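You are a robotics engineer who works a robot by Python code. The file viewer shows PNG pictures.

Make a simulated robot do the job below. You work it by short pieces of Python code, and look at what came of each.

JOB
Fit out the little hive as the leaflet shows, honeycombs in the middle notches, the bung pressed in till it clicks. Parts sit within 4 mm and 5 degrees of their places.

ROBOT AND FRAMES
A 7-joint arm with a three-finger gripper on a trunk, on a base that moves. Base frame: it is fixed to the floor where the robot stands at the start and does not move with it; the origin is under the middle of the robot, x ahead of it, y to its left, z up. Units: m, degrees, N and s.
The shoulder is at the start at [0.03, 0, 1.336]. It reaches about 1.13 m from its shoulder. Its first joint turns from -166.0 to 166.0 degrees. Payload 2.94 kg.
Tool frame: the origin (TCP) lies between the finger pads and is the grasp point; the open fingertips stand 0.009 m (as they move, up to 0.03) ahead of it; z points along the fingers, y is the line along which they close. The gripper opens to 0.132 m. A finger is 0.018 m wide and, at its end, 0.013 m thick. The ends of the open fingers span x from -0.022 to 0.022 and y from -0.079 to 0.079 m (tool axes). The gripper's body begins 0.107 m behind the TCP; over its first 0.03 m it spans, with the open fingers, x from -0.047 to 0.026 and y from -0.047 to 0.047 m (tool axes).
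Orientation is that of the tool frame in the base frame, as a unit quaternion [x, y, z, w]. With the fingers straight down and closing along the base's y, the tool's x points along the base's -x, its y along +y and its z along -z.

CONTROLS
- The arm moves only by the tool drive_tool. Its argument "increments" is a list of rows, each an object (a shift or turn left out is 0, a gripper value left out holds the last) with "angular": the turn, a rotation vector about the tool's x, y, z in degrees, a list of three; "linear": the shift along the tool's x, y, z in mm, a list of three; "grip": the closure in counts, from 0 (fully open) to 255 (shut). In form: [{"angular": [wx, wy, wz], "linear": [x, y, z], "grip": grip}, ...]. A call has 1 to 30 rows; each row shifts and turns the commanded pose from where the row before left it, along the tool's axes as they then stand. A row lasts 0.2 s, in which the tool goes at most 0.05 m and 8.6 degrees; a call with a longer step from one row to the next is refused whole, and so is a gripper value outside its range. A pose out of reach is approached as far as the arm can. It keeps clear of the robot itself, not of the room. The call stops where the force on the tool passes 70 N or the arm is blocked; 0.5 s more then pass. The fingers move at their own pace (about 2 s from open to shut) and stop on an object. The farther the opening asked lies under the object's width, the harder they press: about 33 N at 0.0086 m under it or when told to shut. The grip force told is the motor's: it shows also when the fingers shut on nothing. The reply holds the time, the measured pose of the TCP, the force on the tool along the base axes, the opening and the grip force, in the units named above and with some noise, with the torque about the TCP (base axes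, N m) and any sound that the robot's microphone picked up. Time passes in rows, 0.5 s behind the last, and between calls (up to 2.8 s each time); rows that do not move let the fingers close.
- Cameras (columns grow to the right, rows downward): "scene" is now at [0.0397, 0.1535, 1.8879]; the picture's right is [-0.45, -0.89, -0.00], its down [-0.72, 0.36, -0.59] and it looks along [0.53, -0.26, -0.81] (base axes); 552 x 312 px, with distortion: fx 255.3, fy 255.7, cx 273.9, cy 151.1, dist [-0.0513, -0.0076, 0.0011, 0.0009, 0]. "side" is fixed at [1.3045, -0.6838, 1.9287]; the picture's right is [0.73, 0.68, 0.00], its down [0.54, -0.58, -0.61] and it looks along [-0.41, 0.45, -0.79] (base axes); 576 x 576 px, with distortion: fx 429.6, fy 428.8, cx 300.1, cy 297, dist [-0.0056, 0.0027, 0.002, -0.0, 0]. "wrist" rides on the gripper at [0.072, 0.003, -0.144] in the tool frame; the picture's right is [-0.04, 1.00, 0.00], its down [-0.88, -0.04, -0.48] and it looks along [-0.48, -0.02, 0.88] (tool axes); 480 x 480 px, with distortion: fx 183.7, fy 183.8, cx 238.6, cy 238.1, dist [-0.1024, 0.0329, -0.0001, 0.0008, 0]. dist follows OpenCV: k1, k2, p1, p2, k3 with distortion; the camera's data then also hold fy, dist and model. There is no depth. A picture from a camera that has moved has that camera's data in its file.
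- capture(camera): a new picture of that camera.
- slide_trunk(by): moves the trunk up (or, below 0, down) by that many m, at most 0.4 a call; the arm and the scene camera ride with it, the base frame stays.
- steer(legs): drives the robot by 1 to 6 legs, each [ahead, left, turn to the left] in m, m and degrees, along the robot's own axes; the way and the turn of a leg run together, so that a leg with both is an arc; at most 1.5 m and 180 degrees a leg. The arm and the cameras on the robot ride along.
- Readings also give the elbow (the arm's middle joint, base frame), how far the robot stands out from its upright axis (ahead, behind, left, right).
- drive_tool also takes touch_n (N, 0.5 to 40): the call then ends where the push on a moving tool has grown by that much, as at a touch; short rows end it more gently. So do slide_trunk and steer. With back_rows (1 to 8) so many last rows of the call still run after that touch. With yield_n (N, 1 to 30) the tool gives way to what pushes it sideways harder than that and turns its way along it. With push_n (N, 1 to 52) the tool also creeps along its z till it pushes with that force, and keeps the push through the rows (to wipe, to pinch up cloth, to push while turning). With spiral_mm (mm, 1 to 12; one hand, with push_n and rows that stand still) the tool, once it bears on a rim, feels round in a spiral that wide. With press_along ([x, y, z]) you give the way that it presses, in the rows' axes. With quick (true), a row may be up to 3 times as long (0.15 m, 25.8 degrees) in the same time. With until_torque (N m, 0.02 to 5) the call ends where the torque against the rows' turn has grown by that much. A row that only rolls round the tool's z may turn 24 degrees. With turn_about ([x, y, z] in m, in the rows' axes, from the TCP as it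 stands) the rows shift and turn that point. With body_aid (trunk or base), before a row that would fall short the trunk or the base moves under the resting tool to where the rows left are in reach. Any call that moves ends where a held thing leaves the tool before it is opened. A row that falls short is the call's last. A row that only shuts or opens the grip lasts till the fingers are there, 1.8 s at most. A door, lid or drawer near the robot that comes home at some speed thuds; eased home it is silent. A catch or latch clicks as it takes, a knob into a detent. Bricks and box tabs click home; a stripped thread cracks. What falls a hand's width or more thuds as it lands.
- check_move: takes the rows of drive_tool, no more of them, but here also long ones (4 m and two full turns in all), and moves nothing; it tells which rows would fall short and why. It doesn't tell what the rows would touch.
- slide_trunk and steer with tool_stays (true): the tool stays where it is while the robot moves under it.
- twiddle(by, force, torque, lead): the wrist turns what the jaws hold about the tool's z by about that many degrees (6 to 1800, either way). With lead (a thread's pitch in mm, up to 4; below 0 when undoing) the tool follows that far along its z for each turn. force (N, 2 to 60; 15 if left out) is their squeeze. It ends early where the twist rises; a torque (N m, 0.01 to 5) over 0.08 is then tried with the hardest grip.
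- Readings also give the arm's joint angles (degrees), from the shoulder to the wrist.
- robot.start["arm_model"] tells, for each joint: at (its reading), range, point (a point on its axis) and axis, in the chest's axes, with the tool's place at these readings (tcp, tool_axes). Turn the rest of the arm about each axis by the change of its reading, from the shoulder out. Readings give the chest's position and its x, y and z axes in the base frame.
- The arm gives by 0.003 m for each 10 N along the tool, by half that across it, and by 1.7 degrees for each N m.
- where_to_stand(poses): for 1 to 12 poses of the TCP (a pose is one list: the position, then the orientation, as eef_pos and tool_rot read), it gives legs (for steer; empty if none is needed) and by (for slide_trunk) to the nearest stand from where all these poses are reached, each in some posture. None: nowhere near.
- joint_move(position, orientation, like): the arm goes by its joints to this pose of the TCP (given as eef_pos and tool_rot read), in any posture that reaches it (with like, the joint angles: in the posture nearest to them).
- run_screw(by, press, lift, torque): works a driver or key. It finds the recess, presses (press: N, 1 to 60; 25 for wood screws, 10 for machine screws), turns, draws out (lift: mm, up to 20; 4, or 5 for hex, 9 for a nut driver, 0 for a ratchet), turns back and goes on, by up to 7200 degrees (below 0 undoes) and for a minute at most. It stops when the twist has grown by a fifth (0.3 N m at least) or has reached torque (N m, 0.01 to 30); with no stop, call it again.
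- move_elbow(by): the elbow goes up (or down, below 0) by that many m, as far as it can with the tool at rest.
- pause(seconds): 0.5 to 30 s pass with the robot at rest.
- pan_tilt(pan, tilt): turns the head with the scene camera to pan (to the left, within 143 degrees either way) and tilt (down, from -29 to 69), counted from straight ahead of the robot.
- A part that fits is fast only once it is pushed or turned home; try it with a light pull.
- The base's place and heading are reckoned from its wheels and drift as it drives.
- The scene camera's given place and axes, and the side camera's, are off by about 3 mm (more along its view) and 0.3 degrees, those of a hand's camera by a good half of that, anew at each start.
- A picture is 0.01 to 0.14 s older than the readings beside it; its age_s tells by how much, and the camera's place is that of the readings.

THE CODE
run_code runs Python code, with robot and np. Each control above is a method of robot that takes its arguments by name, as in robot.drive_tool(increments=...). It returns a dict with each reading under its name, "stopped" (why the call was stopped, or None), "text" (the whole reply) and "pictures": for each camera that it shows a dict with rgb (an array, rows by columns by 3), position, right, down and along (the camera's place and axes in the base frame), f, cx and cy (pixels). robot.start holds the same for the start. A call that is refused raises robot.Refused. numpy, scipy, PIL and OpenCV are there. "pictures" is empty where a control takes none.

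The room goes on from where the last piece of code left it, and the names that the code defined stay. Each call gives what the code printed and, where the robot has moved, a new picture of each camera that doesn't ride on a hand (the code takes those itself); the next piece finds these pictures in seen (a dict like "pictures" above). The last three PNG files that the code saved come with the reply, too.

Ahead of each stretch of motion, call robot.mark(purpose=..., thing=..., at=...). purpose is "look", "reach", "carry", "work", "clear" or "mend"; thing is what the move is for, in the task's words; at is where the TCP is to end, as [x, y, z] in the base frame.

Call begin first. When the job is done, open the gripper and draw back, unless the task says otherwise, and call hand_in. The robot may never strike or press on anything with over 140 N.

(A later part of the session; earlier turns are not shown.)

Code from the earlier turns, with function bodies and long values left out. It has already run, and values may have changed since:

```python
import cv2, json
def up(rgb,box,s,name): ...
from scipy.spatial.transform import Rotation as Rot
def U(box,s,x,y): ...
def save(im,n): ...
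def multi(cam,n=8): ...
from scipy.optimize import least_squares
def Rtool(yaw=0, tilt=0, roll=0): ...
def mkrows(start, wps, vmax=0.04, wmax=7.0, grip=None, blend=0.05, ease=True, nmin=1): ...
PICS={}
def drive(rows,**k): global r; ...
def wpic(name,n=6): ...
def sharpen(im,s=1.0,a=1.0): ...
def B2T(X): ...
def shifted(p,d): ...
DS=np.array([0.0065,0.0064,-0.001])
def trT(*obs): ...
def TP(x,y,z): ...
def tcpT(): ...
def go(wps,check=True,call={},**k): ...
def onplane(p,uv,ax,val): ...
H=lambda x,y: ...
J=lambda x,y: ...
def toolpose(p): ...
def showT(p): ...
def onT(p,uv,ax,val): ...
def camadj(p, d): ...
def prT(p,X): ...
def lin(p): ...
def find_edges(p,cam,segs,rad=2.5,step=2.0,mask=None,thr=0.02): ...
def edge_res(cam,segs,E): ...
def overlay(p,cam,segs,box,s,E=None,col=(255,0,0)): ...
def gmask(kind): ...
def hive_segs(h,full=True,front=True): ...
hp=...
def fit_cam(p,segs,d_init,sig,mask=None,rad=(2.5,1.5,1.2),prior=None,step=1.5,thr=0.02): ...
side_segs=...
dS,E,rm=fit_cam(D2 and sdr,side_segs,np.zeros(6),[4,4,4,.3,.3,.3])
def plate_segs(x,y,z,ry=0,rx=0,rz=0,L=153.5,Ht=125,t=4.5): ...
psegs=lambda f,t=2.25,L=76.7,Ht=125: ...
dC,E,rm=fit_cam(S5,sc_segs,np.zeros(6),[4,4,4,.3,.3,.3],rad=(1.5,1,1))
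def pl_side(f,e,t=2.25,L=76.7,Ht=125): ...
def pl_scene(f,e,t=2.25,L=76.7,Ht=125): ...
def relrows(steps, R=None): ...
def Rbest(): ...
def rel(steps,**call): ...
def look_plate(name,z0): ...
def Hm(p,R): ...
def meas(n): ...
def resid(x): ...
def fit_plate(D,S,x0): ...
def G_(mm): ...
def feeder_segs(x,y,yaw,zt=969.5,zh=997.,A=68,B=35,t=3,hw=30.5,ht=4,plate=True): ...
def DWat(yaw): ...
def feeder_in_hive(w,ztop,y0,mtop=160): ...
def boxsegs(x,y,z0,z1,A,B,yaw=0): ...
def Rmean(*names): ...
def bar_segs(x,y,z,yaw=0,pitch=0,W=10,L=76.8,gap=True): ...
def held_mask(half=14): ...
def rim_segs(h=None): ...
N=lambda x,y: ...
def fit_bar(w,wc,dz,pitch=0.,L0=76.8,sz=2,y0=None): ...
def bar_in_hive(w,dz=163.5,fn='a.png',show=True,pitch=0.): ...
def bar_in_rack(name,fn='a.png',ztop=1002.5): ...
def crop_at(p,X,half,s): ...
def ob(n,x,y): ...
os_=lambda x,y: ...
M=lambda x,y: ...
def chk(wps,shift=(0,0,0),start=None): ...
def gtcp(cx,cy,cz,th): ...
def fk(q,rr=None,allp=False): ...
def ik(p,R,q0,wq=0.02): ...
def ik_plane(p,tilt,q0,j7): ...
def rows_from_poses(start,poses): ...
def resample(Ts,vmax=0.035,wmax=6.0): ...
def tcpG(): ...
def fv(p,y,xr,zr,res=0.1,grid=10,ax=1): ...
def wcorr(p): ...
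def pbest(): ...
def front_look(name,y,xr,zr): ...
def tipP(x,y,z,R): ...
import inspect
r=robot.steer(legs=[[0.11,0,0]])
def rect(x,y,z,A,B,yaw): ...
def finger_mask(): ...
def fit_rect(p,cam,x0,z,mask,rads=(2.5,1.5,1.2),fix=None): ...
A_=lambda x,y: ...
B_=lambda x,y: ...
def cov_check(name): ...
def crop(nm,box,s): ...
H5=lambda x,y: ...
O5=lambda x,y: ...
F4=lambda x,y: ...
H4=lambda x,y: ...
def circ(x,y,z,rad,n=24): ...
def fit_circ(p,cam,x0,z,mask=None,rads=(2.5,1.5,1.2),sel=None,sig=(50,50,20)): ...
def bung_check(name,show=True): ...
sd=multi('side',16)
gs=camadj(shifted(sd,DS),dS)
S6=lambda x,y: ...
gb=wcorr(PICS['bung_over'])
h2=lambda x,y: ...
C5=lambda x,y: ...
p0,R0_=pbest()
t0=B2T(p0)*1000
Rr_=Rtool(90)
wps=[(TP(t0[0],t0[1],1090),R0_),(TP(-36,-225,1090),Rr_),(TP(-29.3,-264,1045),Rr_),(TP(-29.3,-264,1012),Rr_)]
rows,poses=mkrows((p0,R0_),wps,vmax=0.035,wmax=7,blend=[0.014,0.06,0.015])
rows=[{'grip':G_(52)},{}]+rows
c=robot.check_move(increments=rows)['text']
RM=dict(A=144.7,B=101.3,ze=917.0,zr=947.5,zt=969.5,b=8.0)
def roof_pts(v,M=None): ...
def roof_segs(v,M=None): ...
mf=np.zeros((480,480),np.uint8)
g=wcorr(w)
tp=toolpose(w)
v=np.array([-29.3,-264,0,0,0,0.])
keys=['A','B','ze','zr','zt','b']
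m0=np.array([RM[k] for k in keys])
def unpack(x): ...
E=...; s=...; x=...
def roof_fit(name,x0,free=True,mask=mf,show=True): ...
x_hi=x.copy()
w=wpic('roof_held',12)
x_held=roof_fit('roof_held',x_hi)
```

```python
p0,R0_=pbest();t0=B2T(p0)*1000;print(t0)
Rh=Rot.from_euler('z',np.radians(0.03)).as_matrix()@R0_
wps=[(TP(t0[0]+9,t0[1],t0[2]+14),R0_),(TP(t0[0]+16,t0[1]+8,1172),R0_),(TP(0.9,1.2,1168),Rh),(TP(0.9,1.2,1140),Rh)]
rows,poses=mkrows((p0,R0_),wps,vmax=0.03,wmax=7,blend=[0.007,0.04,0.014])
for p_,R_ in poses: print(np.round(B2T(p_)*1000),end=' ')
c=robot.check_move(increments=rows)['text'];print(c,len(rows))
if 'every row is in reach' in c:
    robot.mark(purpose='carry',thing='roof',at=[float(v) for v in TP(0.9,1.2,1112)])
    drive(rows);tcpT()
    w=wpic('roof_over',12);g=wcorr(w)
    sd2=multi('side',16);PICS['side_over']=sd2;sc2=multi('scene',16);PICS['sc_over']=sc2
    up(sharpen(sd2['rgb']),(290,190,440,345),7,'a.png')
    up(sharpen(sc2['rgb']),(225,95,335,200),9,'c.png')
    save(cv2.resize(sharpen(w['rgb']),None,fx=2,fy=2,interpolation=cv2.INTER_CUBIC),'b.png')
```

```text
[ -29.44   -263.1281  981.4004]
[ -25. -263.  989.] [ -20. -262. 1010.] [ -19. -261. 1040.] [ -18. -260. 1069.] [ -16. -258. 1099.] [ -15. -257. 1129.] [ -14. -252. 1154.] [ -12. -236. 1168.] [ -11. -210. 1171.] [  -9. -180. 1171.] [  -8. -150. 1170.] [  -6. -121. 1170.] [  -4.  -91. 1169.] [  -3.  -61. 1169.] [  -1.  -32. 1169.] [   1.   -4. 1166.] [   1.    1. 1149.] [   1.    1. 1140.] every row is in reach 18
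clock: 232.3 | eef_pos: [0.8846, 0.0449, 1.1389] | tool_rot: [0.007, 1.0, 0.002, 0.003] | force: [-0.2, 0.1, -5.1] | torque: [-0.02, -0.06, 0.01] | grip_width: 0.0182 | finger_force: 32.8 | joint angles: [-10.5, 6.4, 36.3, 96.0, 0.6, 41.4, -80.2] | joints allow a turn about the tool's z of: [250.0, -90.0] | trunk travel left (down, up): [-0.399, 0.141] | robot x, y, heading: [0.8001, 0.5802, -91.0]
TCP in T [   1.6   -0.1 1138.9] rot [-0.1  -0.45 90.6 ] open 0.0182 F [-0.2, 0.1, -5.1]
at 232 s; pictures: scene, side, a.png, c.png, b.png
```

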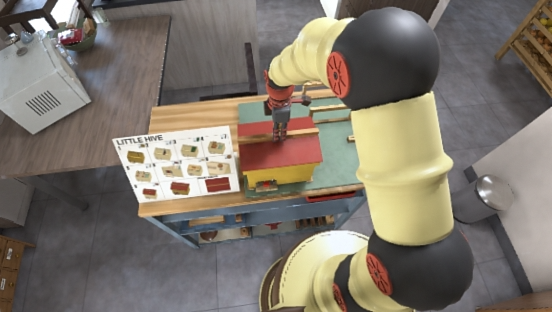

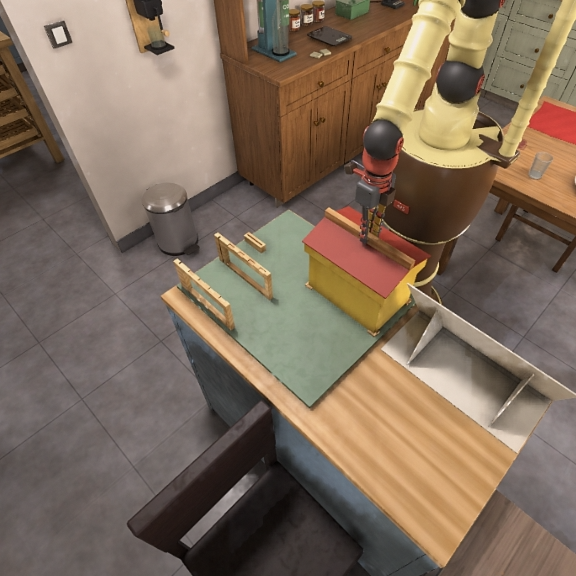

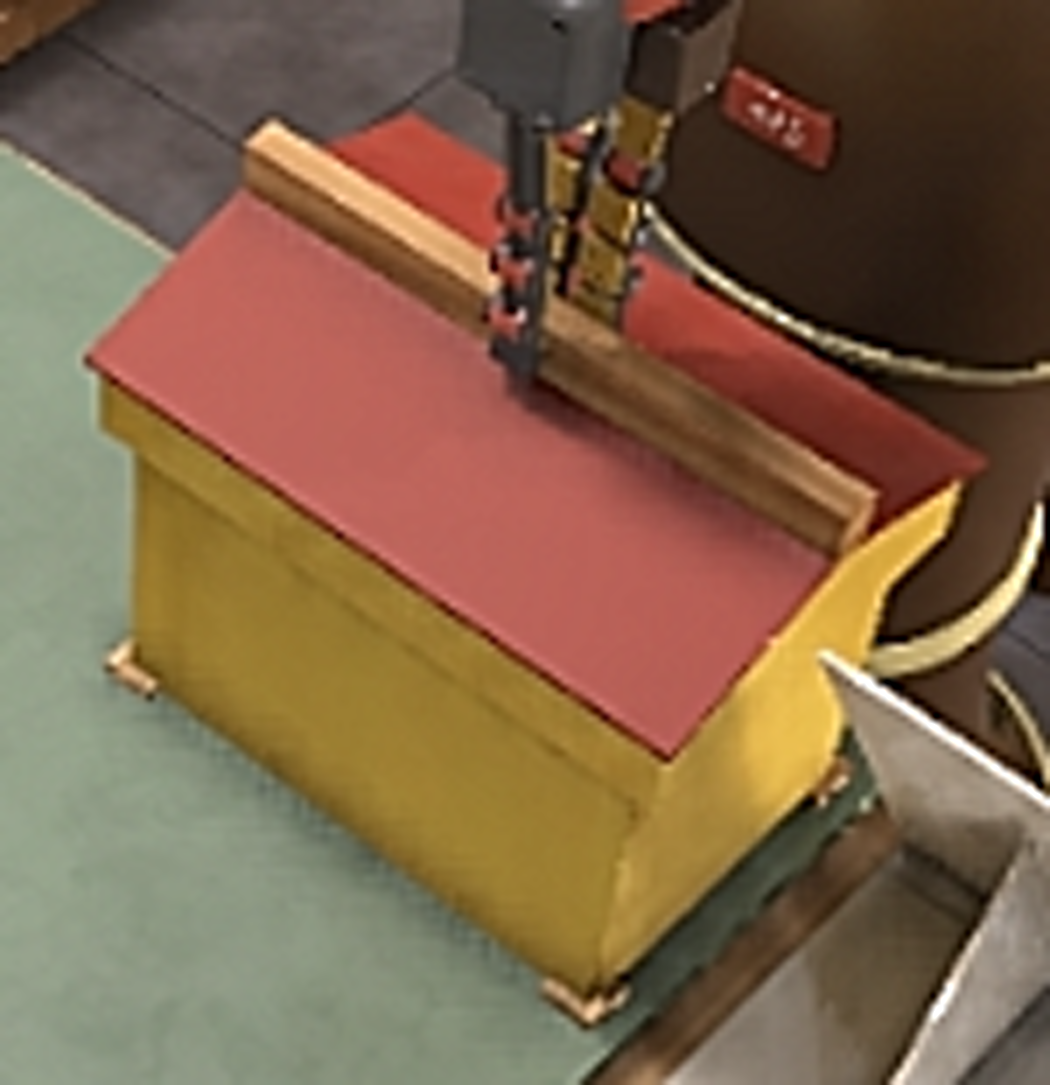

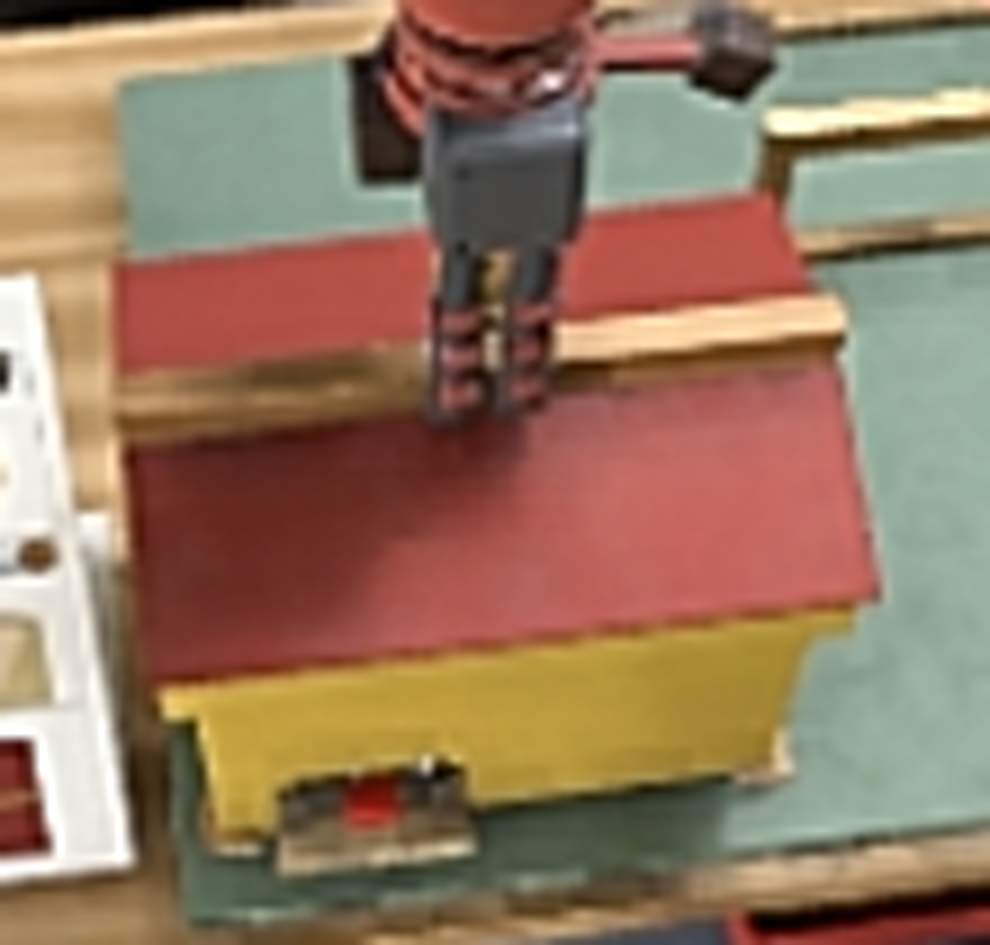

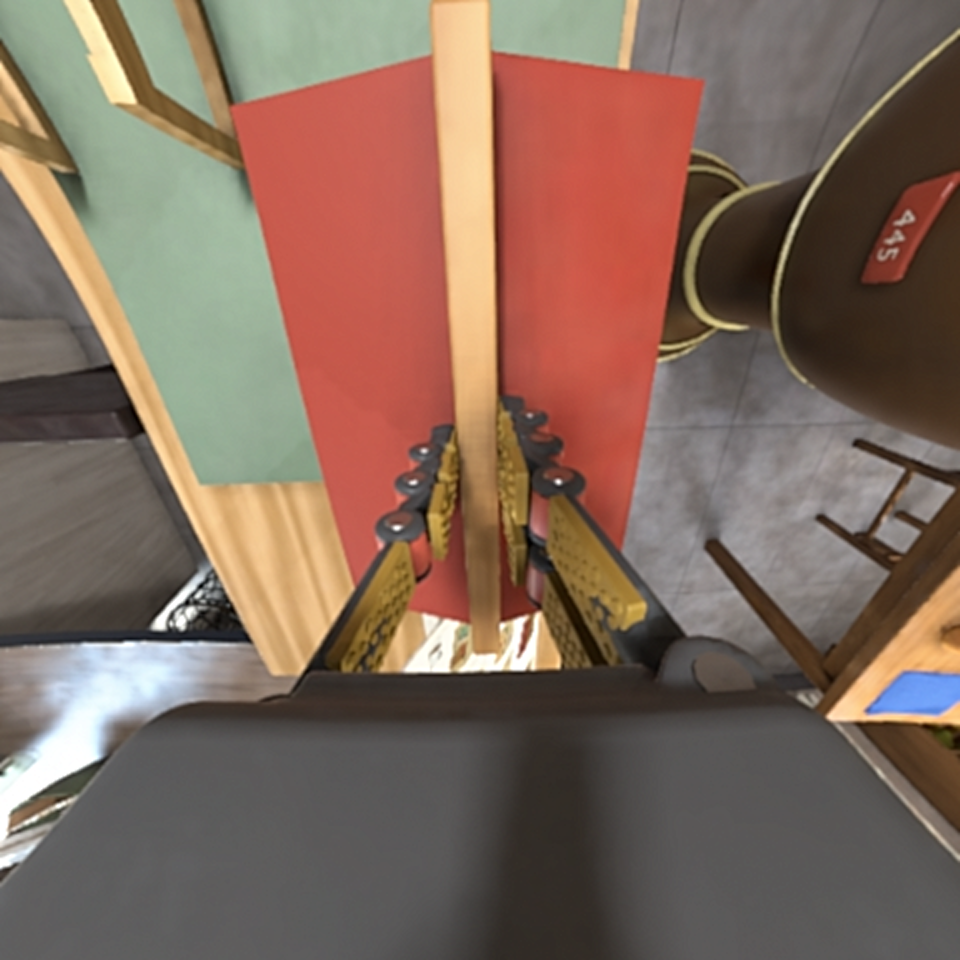

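```python
RM2=dict(zip(keys,x_held[3:]))
w=PICS['roof_over'];g=wcorr(w);tp=toolpose(w);tt=B2T(tp[0])*1000;print('tcp',tt,np.degrees(Rot.from_matrix(tp[1]@Rr_.T).as_rotvec()))
v=np.array([tt[0],tt[1]+0.3,tt[2]-981.3,0.4,0,0])
for ra in(3,1.6,1.2):
    E=find_edges(w,g,roof_segs(v,RM2),rad=ra,mask=mf,step=1.5)
    s=least_squares(lambda u:edge_res(g,roof_segs(u,RM2),E)/0.3,v,loss='soft_l1');v=s.x
print('wrist, held+over',np.round(v,2),np.sqrt(np.mean((s.fun*.3)**2)))
w0=PICS['roof_held'];g0=wcorr(w0);v0=np.array([x_held[0],x_held[1],0,0.07,0,0])
for ra in(3,1.6,1.2):
    E=find_edges(w0,g0,roof_segs(v0,RM2),rad=ra,mask=mf,step=1.5)
    s=least_squares(lambda u:edge_res(g0,roof_segs(u,RM2),E)/0.3,v0,loss='soft_l1');v0=s.x
print('wrist, on the mat',np.round(v0,2),np.sqrt(np.mean((s.fun*.3)**2)))
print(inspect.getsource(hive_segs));print(hp);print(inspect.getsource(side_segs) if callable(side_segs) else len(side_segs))
```

```text
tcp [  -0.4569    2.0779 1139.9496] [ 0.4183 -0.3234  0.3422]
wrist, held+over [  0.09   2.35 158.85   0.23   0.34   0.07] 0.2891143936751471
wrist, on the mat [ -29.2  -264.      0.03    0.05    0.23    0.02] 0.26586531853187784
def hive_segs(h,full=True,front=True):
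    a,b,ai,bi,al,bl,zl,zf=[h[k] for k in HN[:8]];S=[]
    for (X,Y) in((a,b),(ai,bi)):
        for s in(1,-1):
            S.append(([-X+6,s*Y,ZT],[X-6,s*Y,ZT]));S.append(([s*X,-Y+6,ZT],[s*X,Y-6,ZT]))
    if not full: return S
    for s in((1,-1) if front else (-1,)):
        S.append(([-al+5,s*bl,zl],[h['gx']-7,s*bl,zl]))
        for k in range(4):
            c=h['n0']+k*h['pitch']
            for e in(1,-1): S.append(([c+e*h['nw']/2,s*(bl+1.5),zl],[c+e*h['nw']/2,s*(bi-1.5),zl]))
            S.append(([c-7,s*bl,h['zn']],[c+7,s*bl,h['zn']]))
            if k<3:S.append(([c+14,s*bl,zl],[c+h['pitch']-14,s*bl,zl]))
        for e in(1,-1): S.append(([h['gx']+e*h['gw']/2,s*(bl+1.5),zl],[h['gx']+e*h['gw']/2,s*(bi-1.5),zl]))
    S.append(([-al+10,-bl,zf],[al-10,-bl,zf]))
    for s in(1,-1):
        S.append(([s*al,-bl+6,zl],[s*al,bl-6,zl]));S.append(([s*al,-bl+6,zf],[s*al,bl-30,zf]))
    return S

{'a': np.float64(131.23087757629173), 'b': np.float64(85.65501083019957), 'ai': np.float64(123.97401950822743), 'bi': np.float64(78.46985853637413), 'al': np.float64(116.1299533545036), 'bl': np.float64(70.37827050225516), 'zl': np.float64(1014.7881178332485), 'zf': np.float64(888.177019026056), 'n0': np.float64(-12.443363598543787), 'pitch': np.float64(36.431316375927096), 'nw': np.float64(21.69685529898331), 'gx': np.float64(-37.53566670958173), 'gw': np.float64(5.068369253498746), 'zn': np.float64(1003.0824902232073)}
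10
at 232 s; pictures: none, as the robot has not moved
```

```python
def vis_segs(v,M,cam):
    f=roof_pts(v,M);A,B,ze,zr,zt,b=[M[k] for k in('A','B','ze','zr','zt','b')];k_=(zr-ze)/(B-b);S=[]
    if cam=='side':
        S+=[(f(-A,-B,ze),f(A,-B,ze)),(f(-A,B,ze),f(-95,B,ze)),(f(30,B,ze),f(A,B,ze)),(f(-A,-B,ze),f(-A,-b-5,zr-5*k_)),(f(-A,50,zr-(50-b)*k_),f(-A,B,ze)),(f(A,-B,ze),f(A,-b-5,zr-5*k_)),(f(A,b+20,zr-20*k_),f(A,B,ze)),(f(-A,b,zt),f(-40,b,zt)),(f(-A,-b,zr),f(-30,-b,zr))]
    else:
        S+=[(f(-A,B,ze),f(A,B,ze)),(f(-A,-B,ze),f(-50,-B,ze)),(f(30,-B,ze),f(A,-B,ze)),(f(-A,B,ze),f(-A,b+5,zr-5*k_)),(f(A,B,ze),f(A,b+5,zr-5*k_)),(f(A,-B,ze),f(A,-b-25,zr-25*k_)),(f(-A,-B,ze),f(-A,-b-25,zr-25*k_))]
    return S
def fit_xy(p,cam,mk,x0,sig,rads=(1.8,1.2,1.0)):
    x=np.array(x0,float)
    for ra in rads:
        E=find_edges(p,cam,mk(x),rad=ra,step=1.0)
        s=least_squares(lambda u:np.r_[edge_res(cam,mk(u),E)/0.3,(u-x0)/np.array(sig)],x,loss='soft_l1');x=s.x
    return x,E,np.sqrt(np.mean((s.fun[:-len(x)]*.3)**2))
gs2=camadj(shifted(sd2,DS),dS)
dz=1139.4-981.4
mk=lambda u:vis_segs([u[0],u[1],u[2],u[3],0.2,0],RM2,'side')
xs,Es,e=fit_xy(sd2,gs2,mk,[1,1,dz,0.3],[10,10,0.05,2]);print('side roof',np.round(xs,2),round(e,2))
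xs3,_,e=fit_xy(sd2,gs2,mk,[1,1,dz,0.3],[10,10,5,2]);print('side roof free z',np.round(xs3,2),round(e,2))
def hv(u):
    c,s_=np.cos(np.radians(u[2])),np.sin(np.radians(u[2]));f=lambda a,b,z:np.array([u[0]+c*a-s_*b,u[1]+s_*a+c*b,z]);a,b=131.2,85.7
    return [(f(-a,-b,900),f(-a,-b,1020)),(f(-a,-b+4,1027),f(-a,b-30,1027)),(f(0,b,1027),f(a-5,b,1027)),(f(-a+20,-b,882),f(a-20,-b,882))][:3]+[(f(a,b,985),f(a,b,1022))]
xhv,Eh,e=fit_xy(sd,gs,hv,[0,0,0],[10,10,0.3]);print('side hive',np.round(xhv,2),round(e,2))
i1=overlay(sd2,gs2,mk(xs),(290,190,440,345),6,Es,col=(0,255,255));i2=overlay(sd,gs,hv(xhv),(290,190,440,345),6,Eh,col=(0,255,255))
save(np.hstack([i1,i2]),'a.png')
# scene camera: roof against the hive's own front edges
def hv2(u):
    a,b=131.2,85.7;f=lambda x_,y_,z:np.array([u[0]+x_,u[1]+y_,z])
    return [(f(-a,b,890),f(-a,b,975)),(f(a,b,890),f(a,b,975)),(f(-a+25,b,877),f(0,b,877))]
gc=camadj(sc2,dC)
xc2,Ec,e=fit_xy(sc2,gc,hv2,[0,0],[10,10],rads=(2.5,1.5,1.0));print('scene hive',np.round(xc2,2),round(e,2))
mk2=lambda u:vis_segs([u[0],u[1],u[2],u[3],0.2,0],RM2,'scene')
xr2,Er,e=fit_xy(sc2,gc,mk2,[xc2[0],xc2[1],dz,0.3],[10,10,0.05,2],rads=(2.5,1.5,1.0));print('scene roof',np.round(xr2,2),round(e,2))
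save(overlay(sc2,gc,hv2(xc2)+mk2(xr2),(225,95,335,200),9,np.r_[Ec,Er],col=(0,255,255)),'b.png')
```

```text
side roof [  0.94   2.35 157.98   0.6 ] 0.28
side roof free z [ -0.32   4.44 155.31   0.51] 0.25
side hive [ 0.32  0.58 -0.14] 0.17
scene hive [1.89 1.34] 0.2
scene roof [  1.16   2.56 158.01  -0.18] 0.23
at 232 s; pictures: a.png, b.png
```

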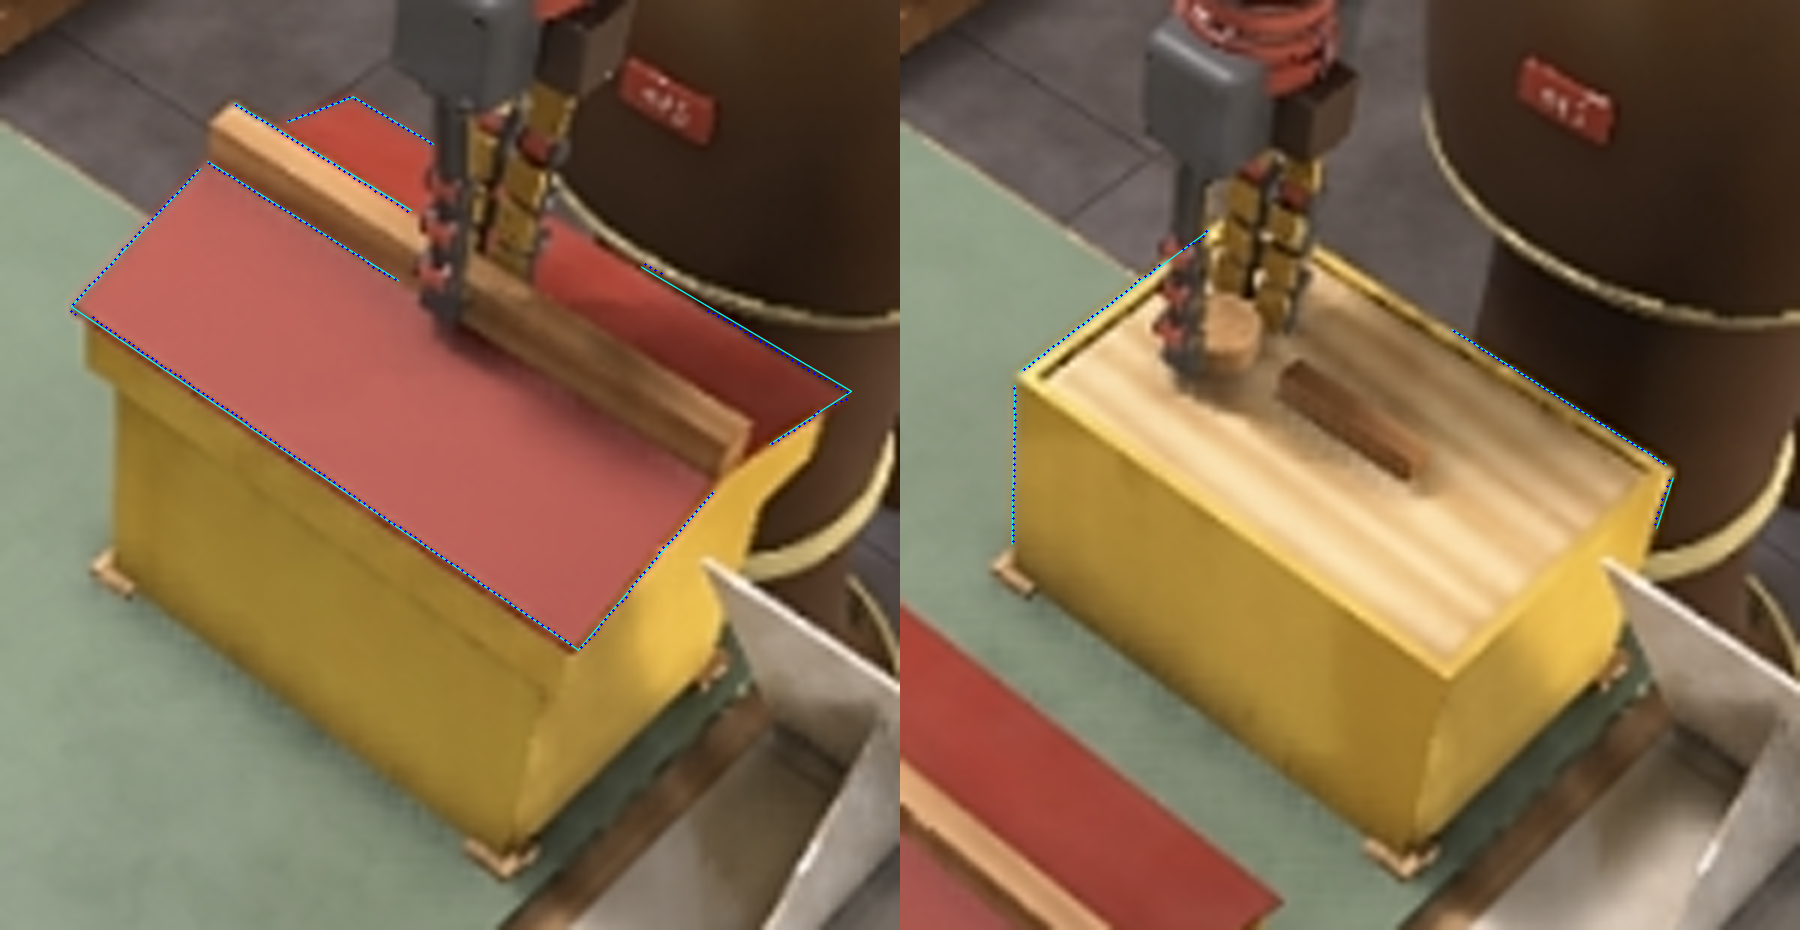

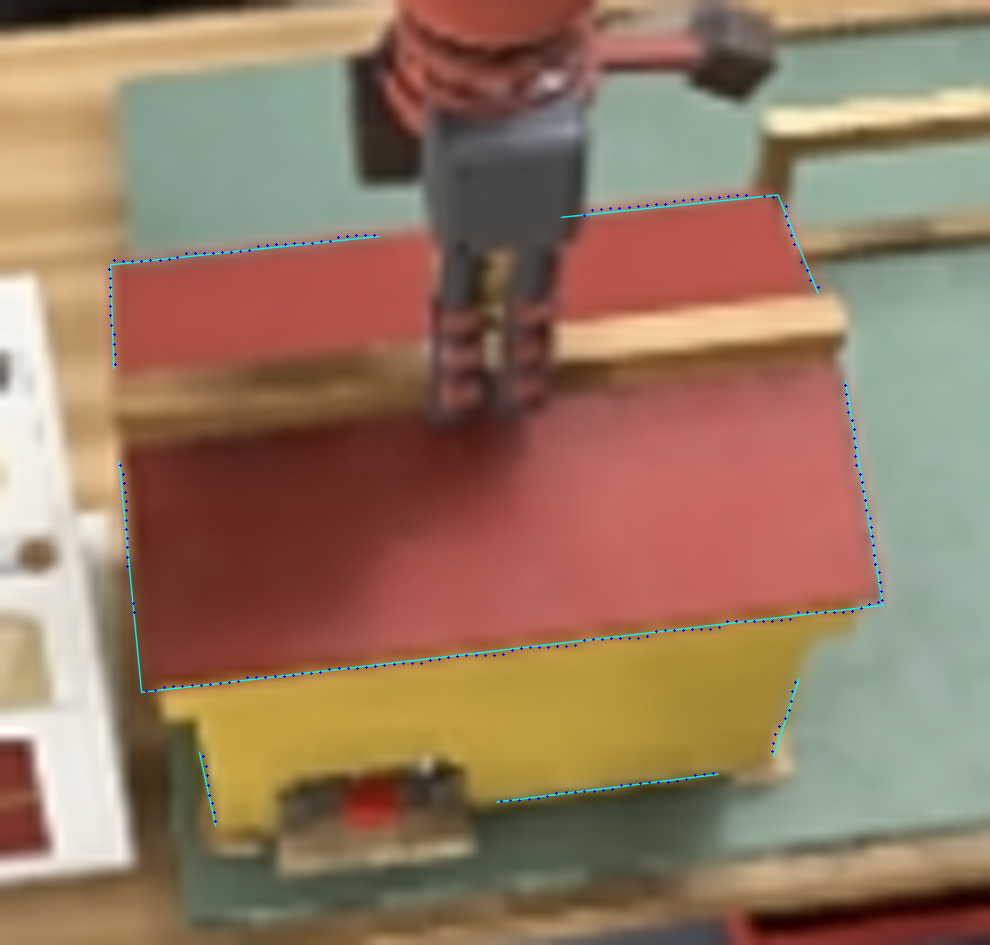

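```python
rel([((0,-0.7,-4),(0,0,-0.2),2),((0,0,-8),None,5),((0,0,-28),None,14)],touch_n=4.5)
w=wpic('roof_down',12);g=wcorr(w)
sd3=multi('side',16);PICS['side_down']=sd3;sc3=multi('scene',16);PICS['sc_down']=sc3
up(sharpen(sd3['rgb']),(290,190,440,345),7,'a.png')
up(sharpen(sc3['rgb']),(225,95,335,200),9,'c.png')
```

```text
clock: 235.9 | eef_pos: [0.886, 0.0444, 1.1152] | tool_rot: [0.011, 1.0, 0.001, 0.003] | force: [-0.4, 0.3, -3.1] | torque: [-0.03, -0.23, 0.05] | grip_width: 0.0182 | finger_force: 32.7 | joint angles: [-10.7, 8.1, 37.5, 95.6, 0.7, 38.6, -79.8] | joints allow a turn about the tool's z of: [250.0, -90.0] | trunk travel left (down, up): [-0.399, 0.141] | robot x, y, heading: [0.8001, 0.5802, -91.0] | stopped in row 15: the force on the tool changed by as much as was asked; the commanded pose now lies on the row's line, as far along as the tool got
TCP in T [   3.    -0.5 1115.2] rot [-0.18 -0.36 90.14] open 0.0182 F [-0.4, 0.3, -3.1]
at 236 s; pictures: scene, side, a.png, c.png
```

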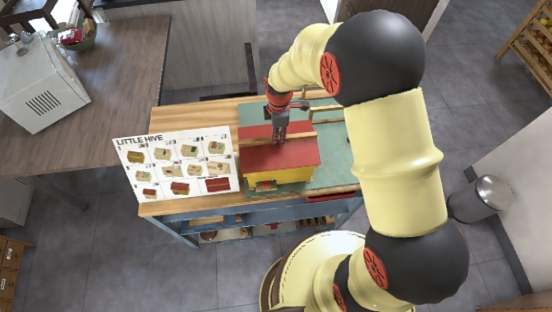

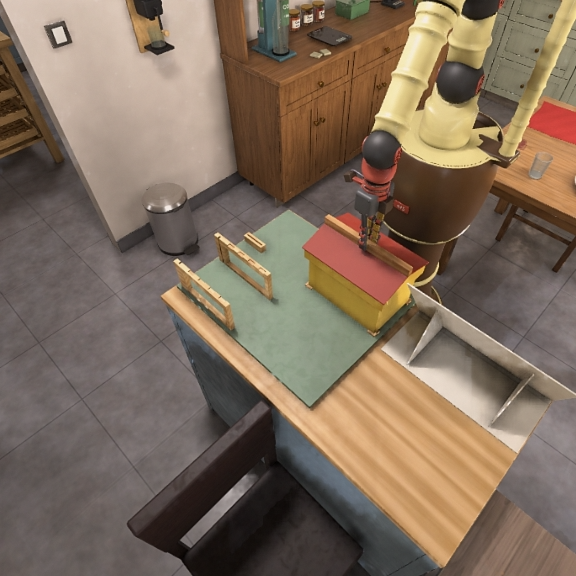

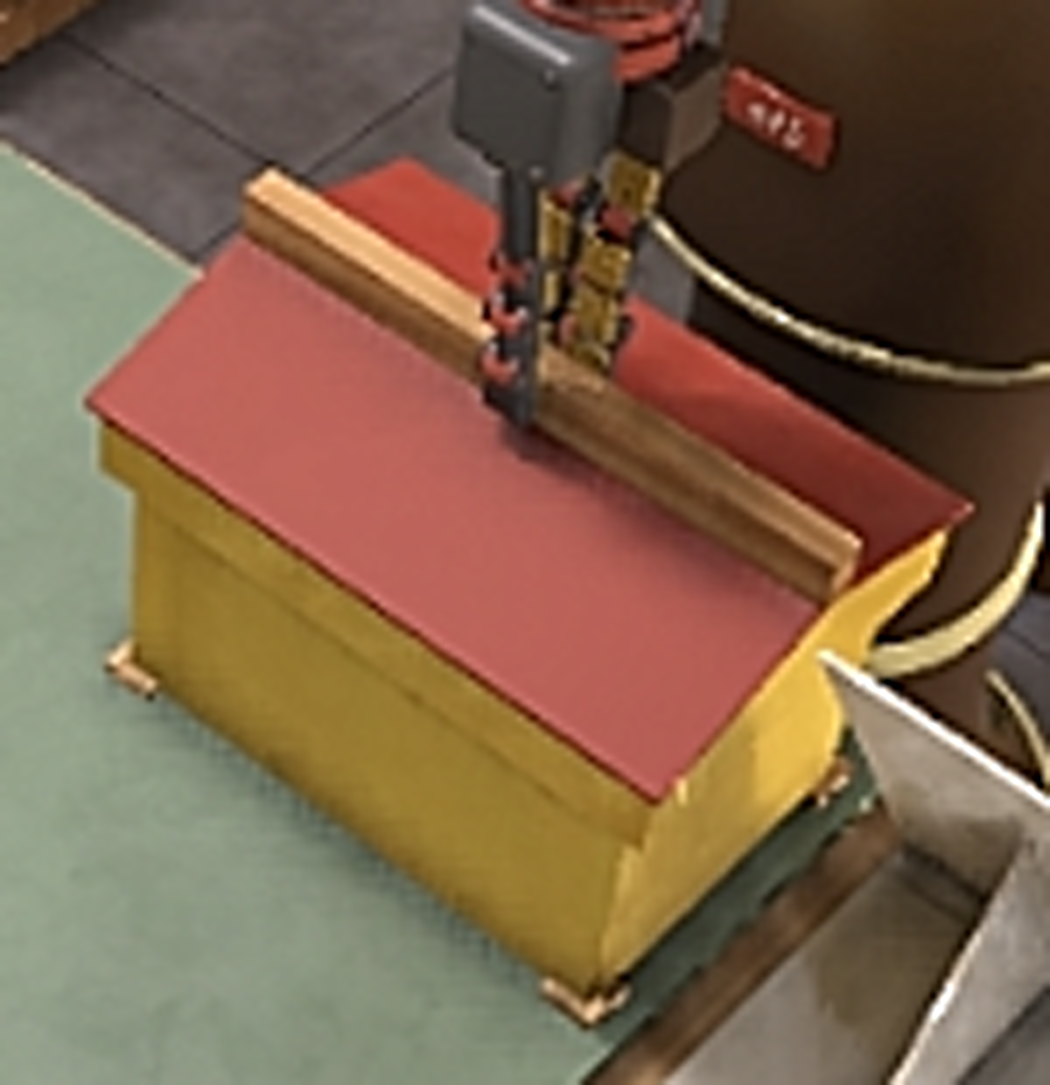

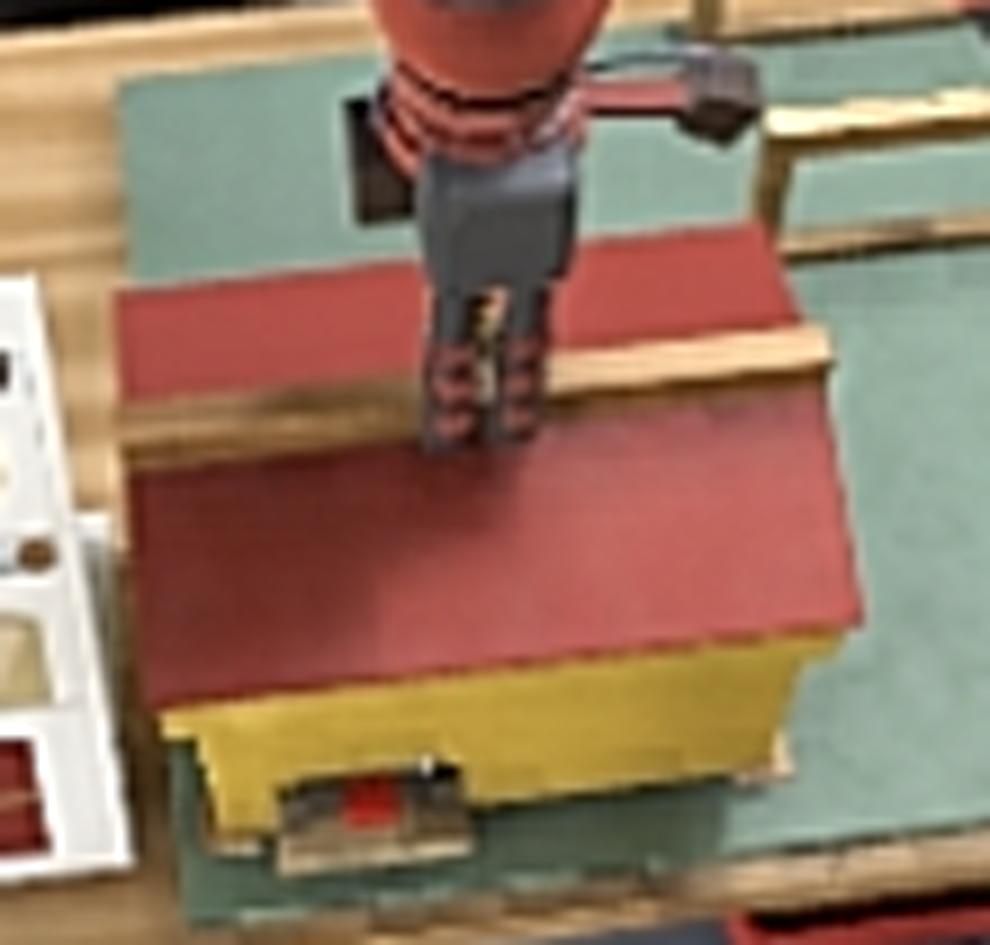

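```python
rows=relrows([((0,0,-2.0),None,3)],Rbest())+[{},{},{}]
drive(rows);tcpT()
w=wpic('roof_down2',12)
def roof6(name,v):
    w=PICS[name];g=wcorr(w);tp=toolpose(w);tt=B2T(tp[0])*1000;print('tcp',np.round(tt,1),np.round(np.degrees(Rot.from_matrix(tp[1]@Rr_.T).as_rotvec()),2))
    v=np.array(v,float)
    for ra in(3,1.6,1.2):
        E=find_edges(w,g,roof_segs(v,RM2),rad=ra,mask=mf,step=1.5)
        s=least_squares(lambda u:edge_res(g,roof_segs(u,RM2),E)/0.3,v,loss='soft_l1');v=s.x
    print(name,np.round(v,2),np.sqrt(np.mean((s.fun*.3)**2)));return v,E,g
roof6('roof_down',[1.5,1,134,0.1,0.2,0]);roof6('roof_down2',[1.5,1,133.5,0.1,0.2,0]);
```

```text
clock: 237.2 | eef_pos: [0.8866, 0.0459, 1.1163] | tool_rot: [0.012, 1.0, 0.002, 0.001] | force: [-1.7, 0.5, 2.8] | mean force: [-1.76, 0.33, 1.18] | torque: [-0.02, -0.04, -0.02] | grip_width: 0.0182 | finger_force: 33.5 | joint angles: [-10.8, 8.2, 37.5, 95.5, 0.5, 38.6, -79.5] | joints allow a turn about the tool's z of: [250.0, -90.0] | trunk travel left (down, up): [-0.399, 0.141] | robot x, y, heading: [0.8001, 0.5803, -91.0]
TCP in T [   3.6    1.  1116.3] rot [ 0.09 -0.27 90.02] open 0.0182 F [-1.7, 0.5, 2.8]
tcp [   2.7   -0.4 1114.9] [ 0.15 -0.27  0.05]
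roof_down [  3.21  -0.29 133.81   0.04   0.29   0.25] 0.28360965944071626
tcp [   0.6    0.8 1115.8] [ 0.22 -0.26  0.13]
roof_down2 [  1.13   0.99 134.67   0.12   0.38   0.13] 0.2845227868629672
at 237 s; pictures: scene, side
```

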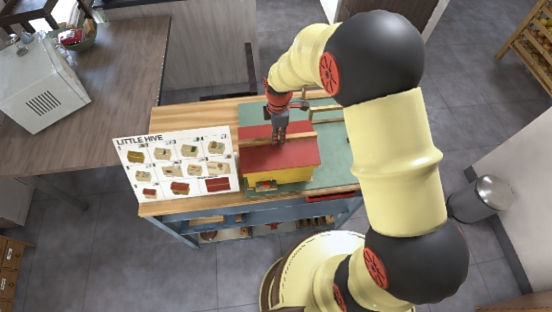

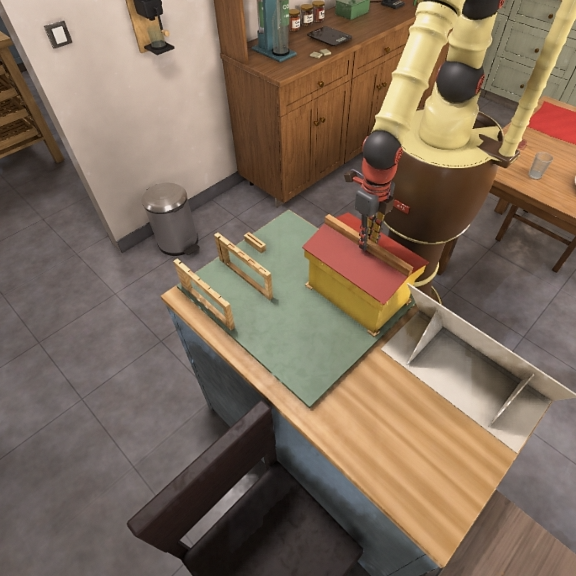

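```python
p0,R0_=pbest();t0=B2T(p0)*1000
wps=[(TP(t0[0],t0[1],1165),R0_),(TP(t0[0]-45,t0[1]+30,1250),R0_)]
rows,poses=mkrows((p0,R0_),wps,vmax=0.03,wmax=7,blend=[0.02])
rows=[{'grip':G_(32)},{}]+rows;rows[4]['grip']=G_(80)
c=robot.check_move(increments=rows)['text'];print(c,len(rows))
if 'every row is in reach' in c:
    robot.mark(purpose='clear',thing='roof',at=[float(v) for v in poses[-1][0]])
    drive(rows);tcpT()
    w=wpic('final',12);g=wcorr(w)
    sd4=multi('side',16);sc4=multi('scene',16)
    up(sharpen(sd4['rgb']),(150,180,450,420),4,'a.png')
    up(sharpen(sc4['rgb']),(225,95,335,200),9,'c.png')
    v,E,g=roof6('final',[1.2,1,134.3,0.1,0.2,0])
    save(overlay(w,g,roof_segs(v,RM2),(0,0,480,480),2,E,col=(0,255,255)),'b.png')
    gs4=camadj(shifted(sd4,DS),dS)
    xs,Es,e=fit_xy(sd4,gs4,mk,[1,1,134.3,0.1],[10,10,0.05,2]);print('side roof',np.round(xs,2),round(e,2))
    gc=camadj(sc4,dC)
    xc2,Ec,e=fit_xy(sc4,gc,lambda u:[(a_-[0,0,0],b_-[0,0,25*(b_[2]>950)]) for a_,b_ in hv2(u)],[1,1],[10,10],rads=(2.5,1.5,1.0));print('scene hive',np.round(xc2,2),round(e,2))
    xr2,Er,e=fit_xy(sc4,gc,mk2,[xc2[0],xc2[1],134.3,0.1],[10,10,0.05,2],rads=(2.5,1.5,1.0));print('scene roof',np.round(xr2,2),round(e,2))
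```

```text
every row is in reach 9
clock: 242.0 | eef_pos: [0.842, 0.0787, 1.2499] | tool_rot: [0.011, 1.0, 0.004, 0.001] | force: [0.8, -0.4, 0.3] | torque: [-0.01, 0.02, -0.01] | grip_width: 0.0803 | finger_force: 0.0 | joint angles: [-6.3, -4.2, 31.0, 100.7, 0.3, 52.6, -83.8] | joints allow a turn about the tool's z of: [250.0, -80.0] | trunk travel left (down, up): [-0.399, 0.141] | robot x, y, heading: [0.8001, 0.5802, -91.0]
TCP in T [ -41.8   32.7 1249.9] rot [ 0.26 -0.45 90.14] open 0.0803 F [0.8, -0.4, 0.3]
tcp [ -42.6   32.2 1250.7] [ 0.42 -0.09  0.05]
final [  2.25   0.52 134.76   0.03   0.48   0.6 ] 0.2983936162001526
side roof [  2.22   1.42 134.28   0.25] 0.3
scene hive [1.56 1.41] 0.2
scene roof [  2.78   1.86 134.3   -0.61] 0.21
at 242 s; pictures: scene, side, a.png, c.png, b.png
```

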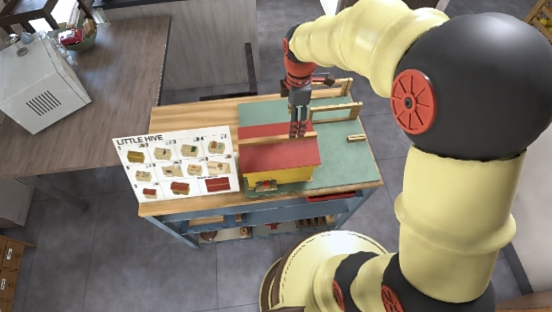

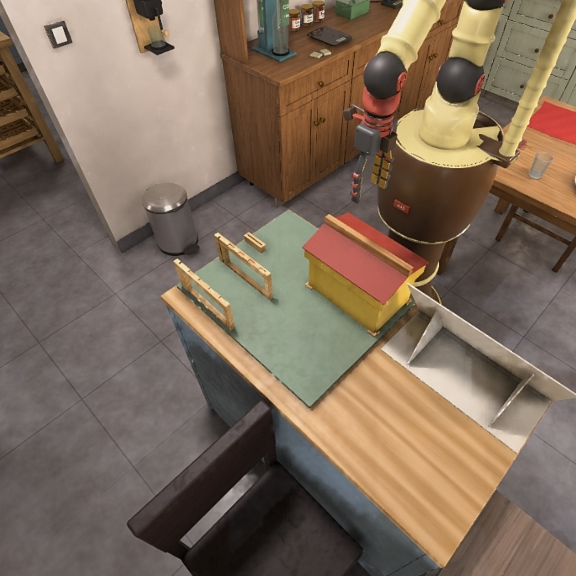

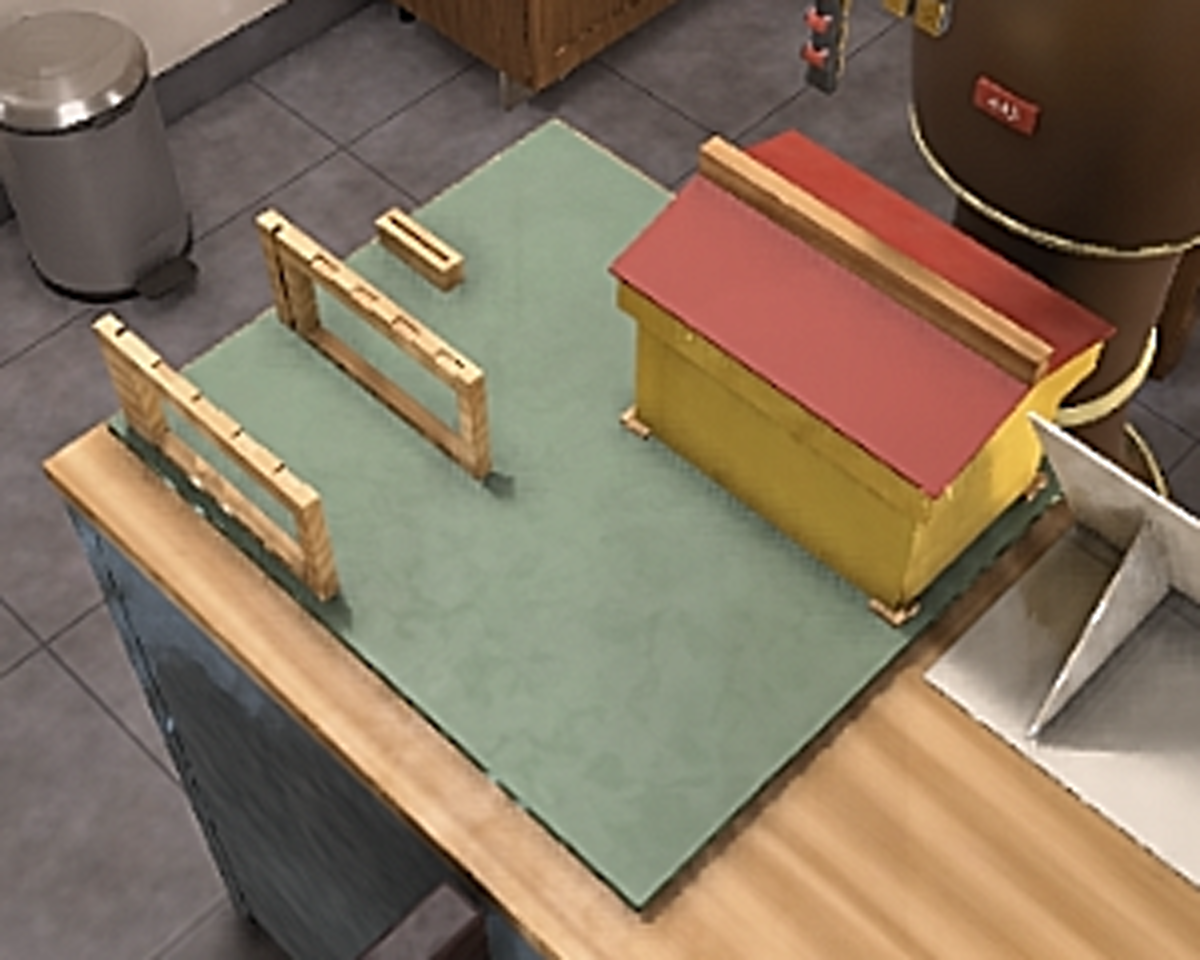

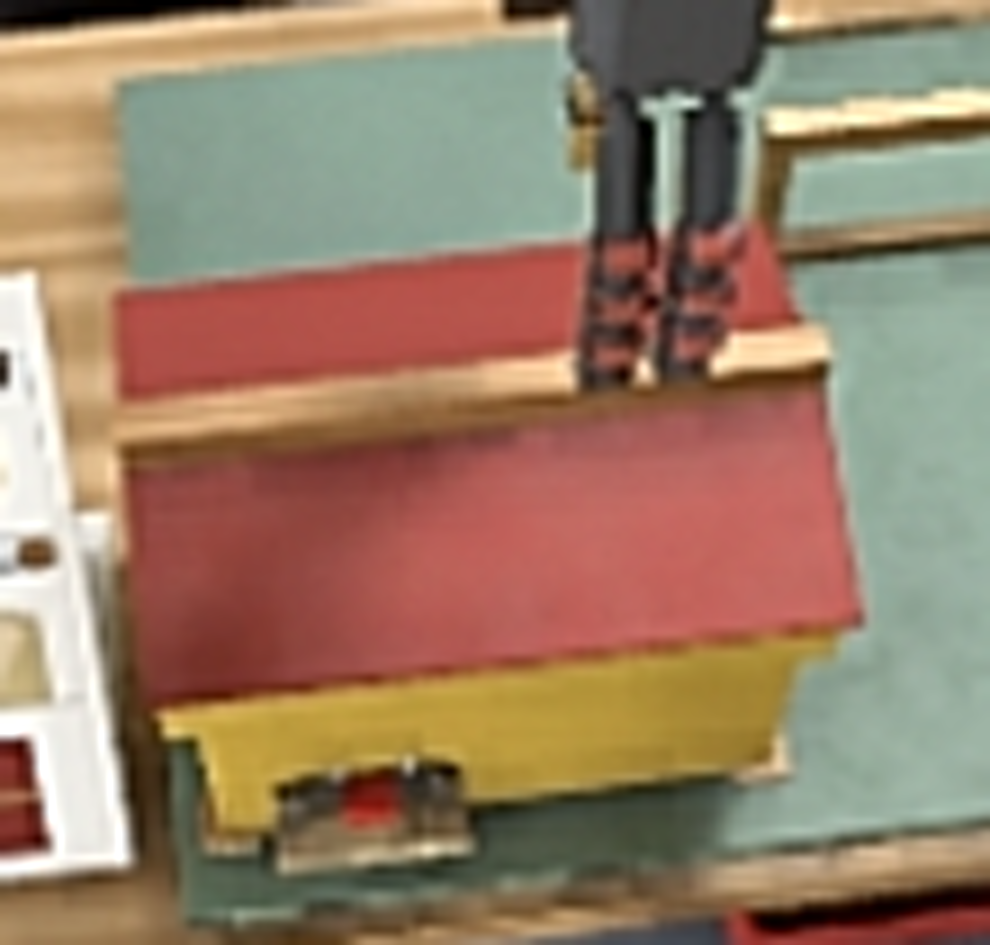

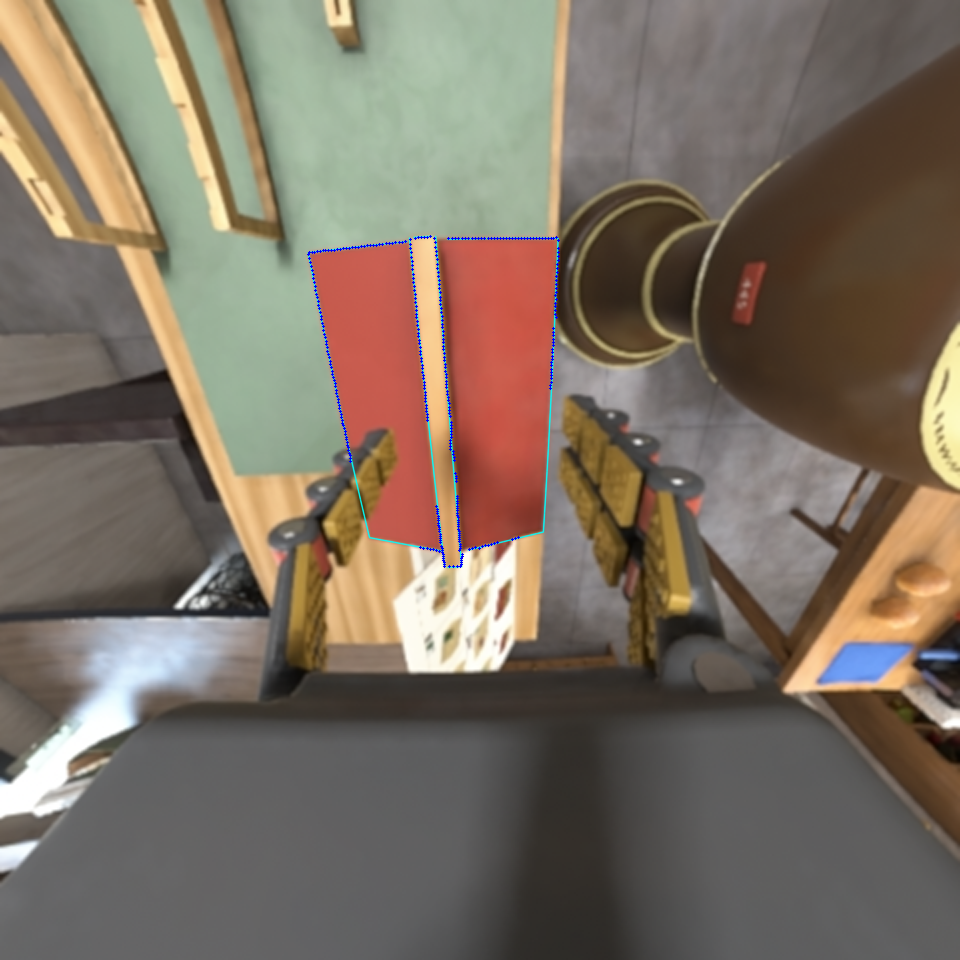

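Request:
hand_in()

```text
Handed in.
```

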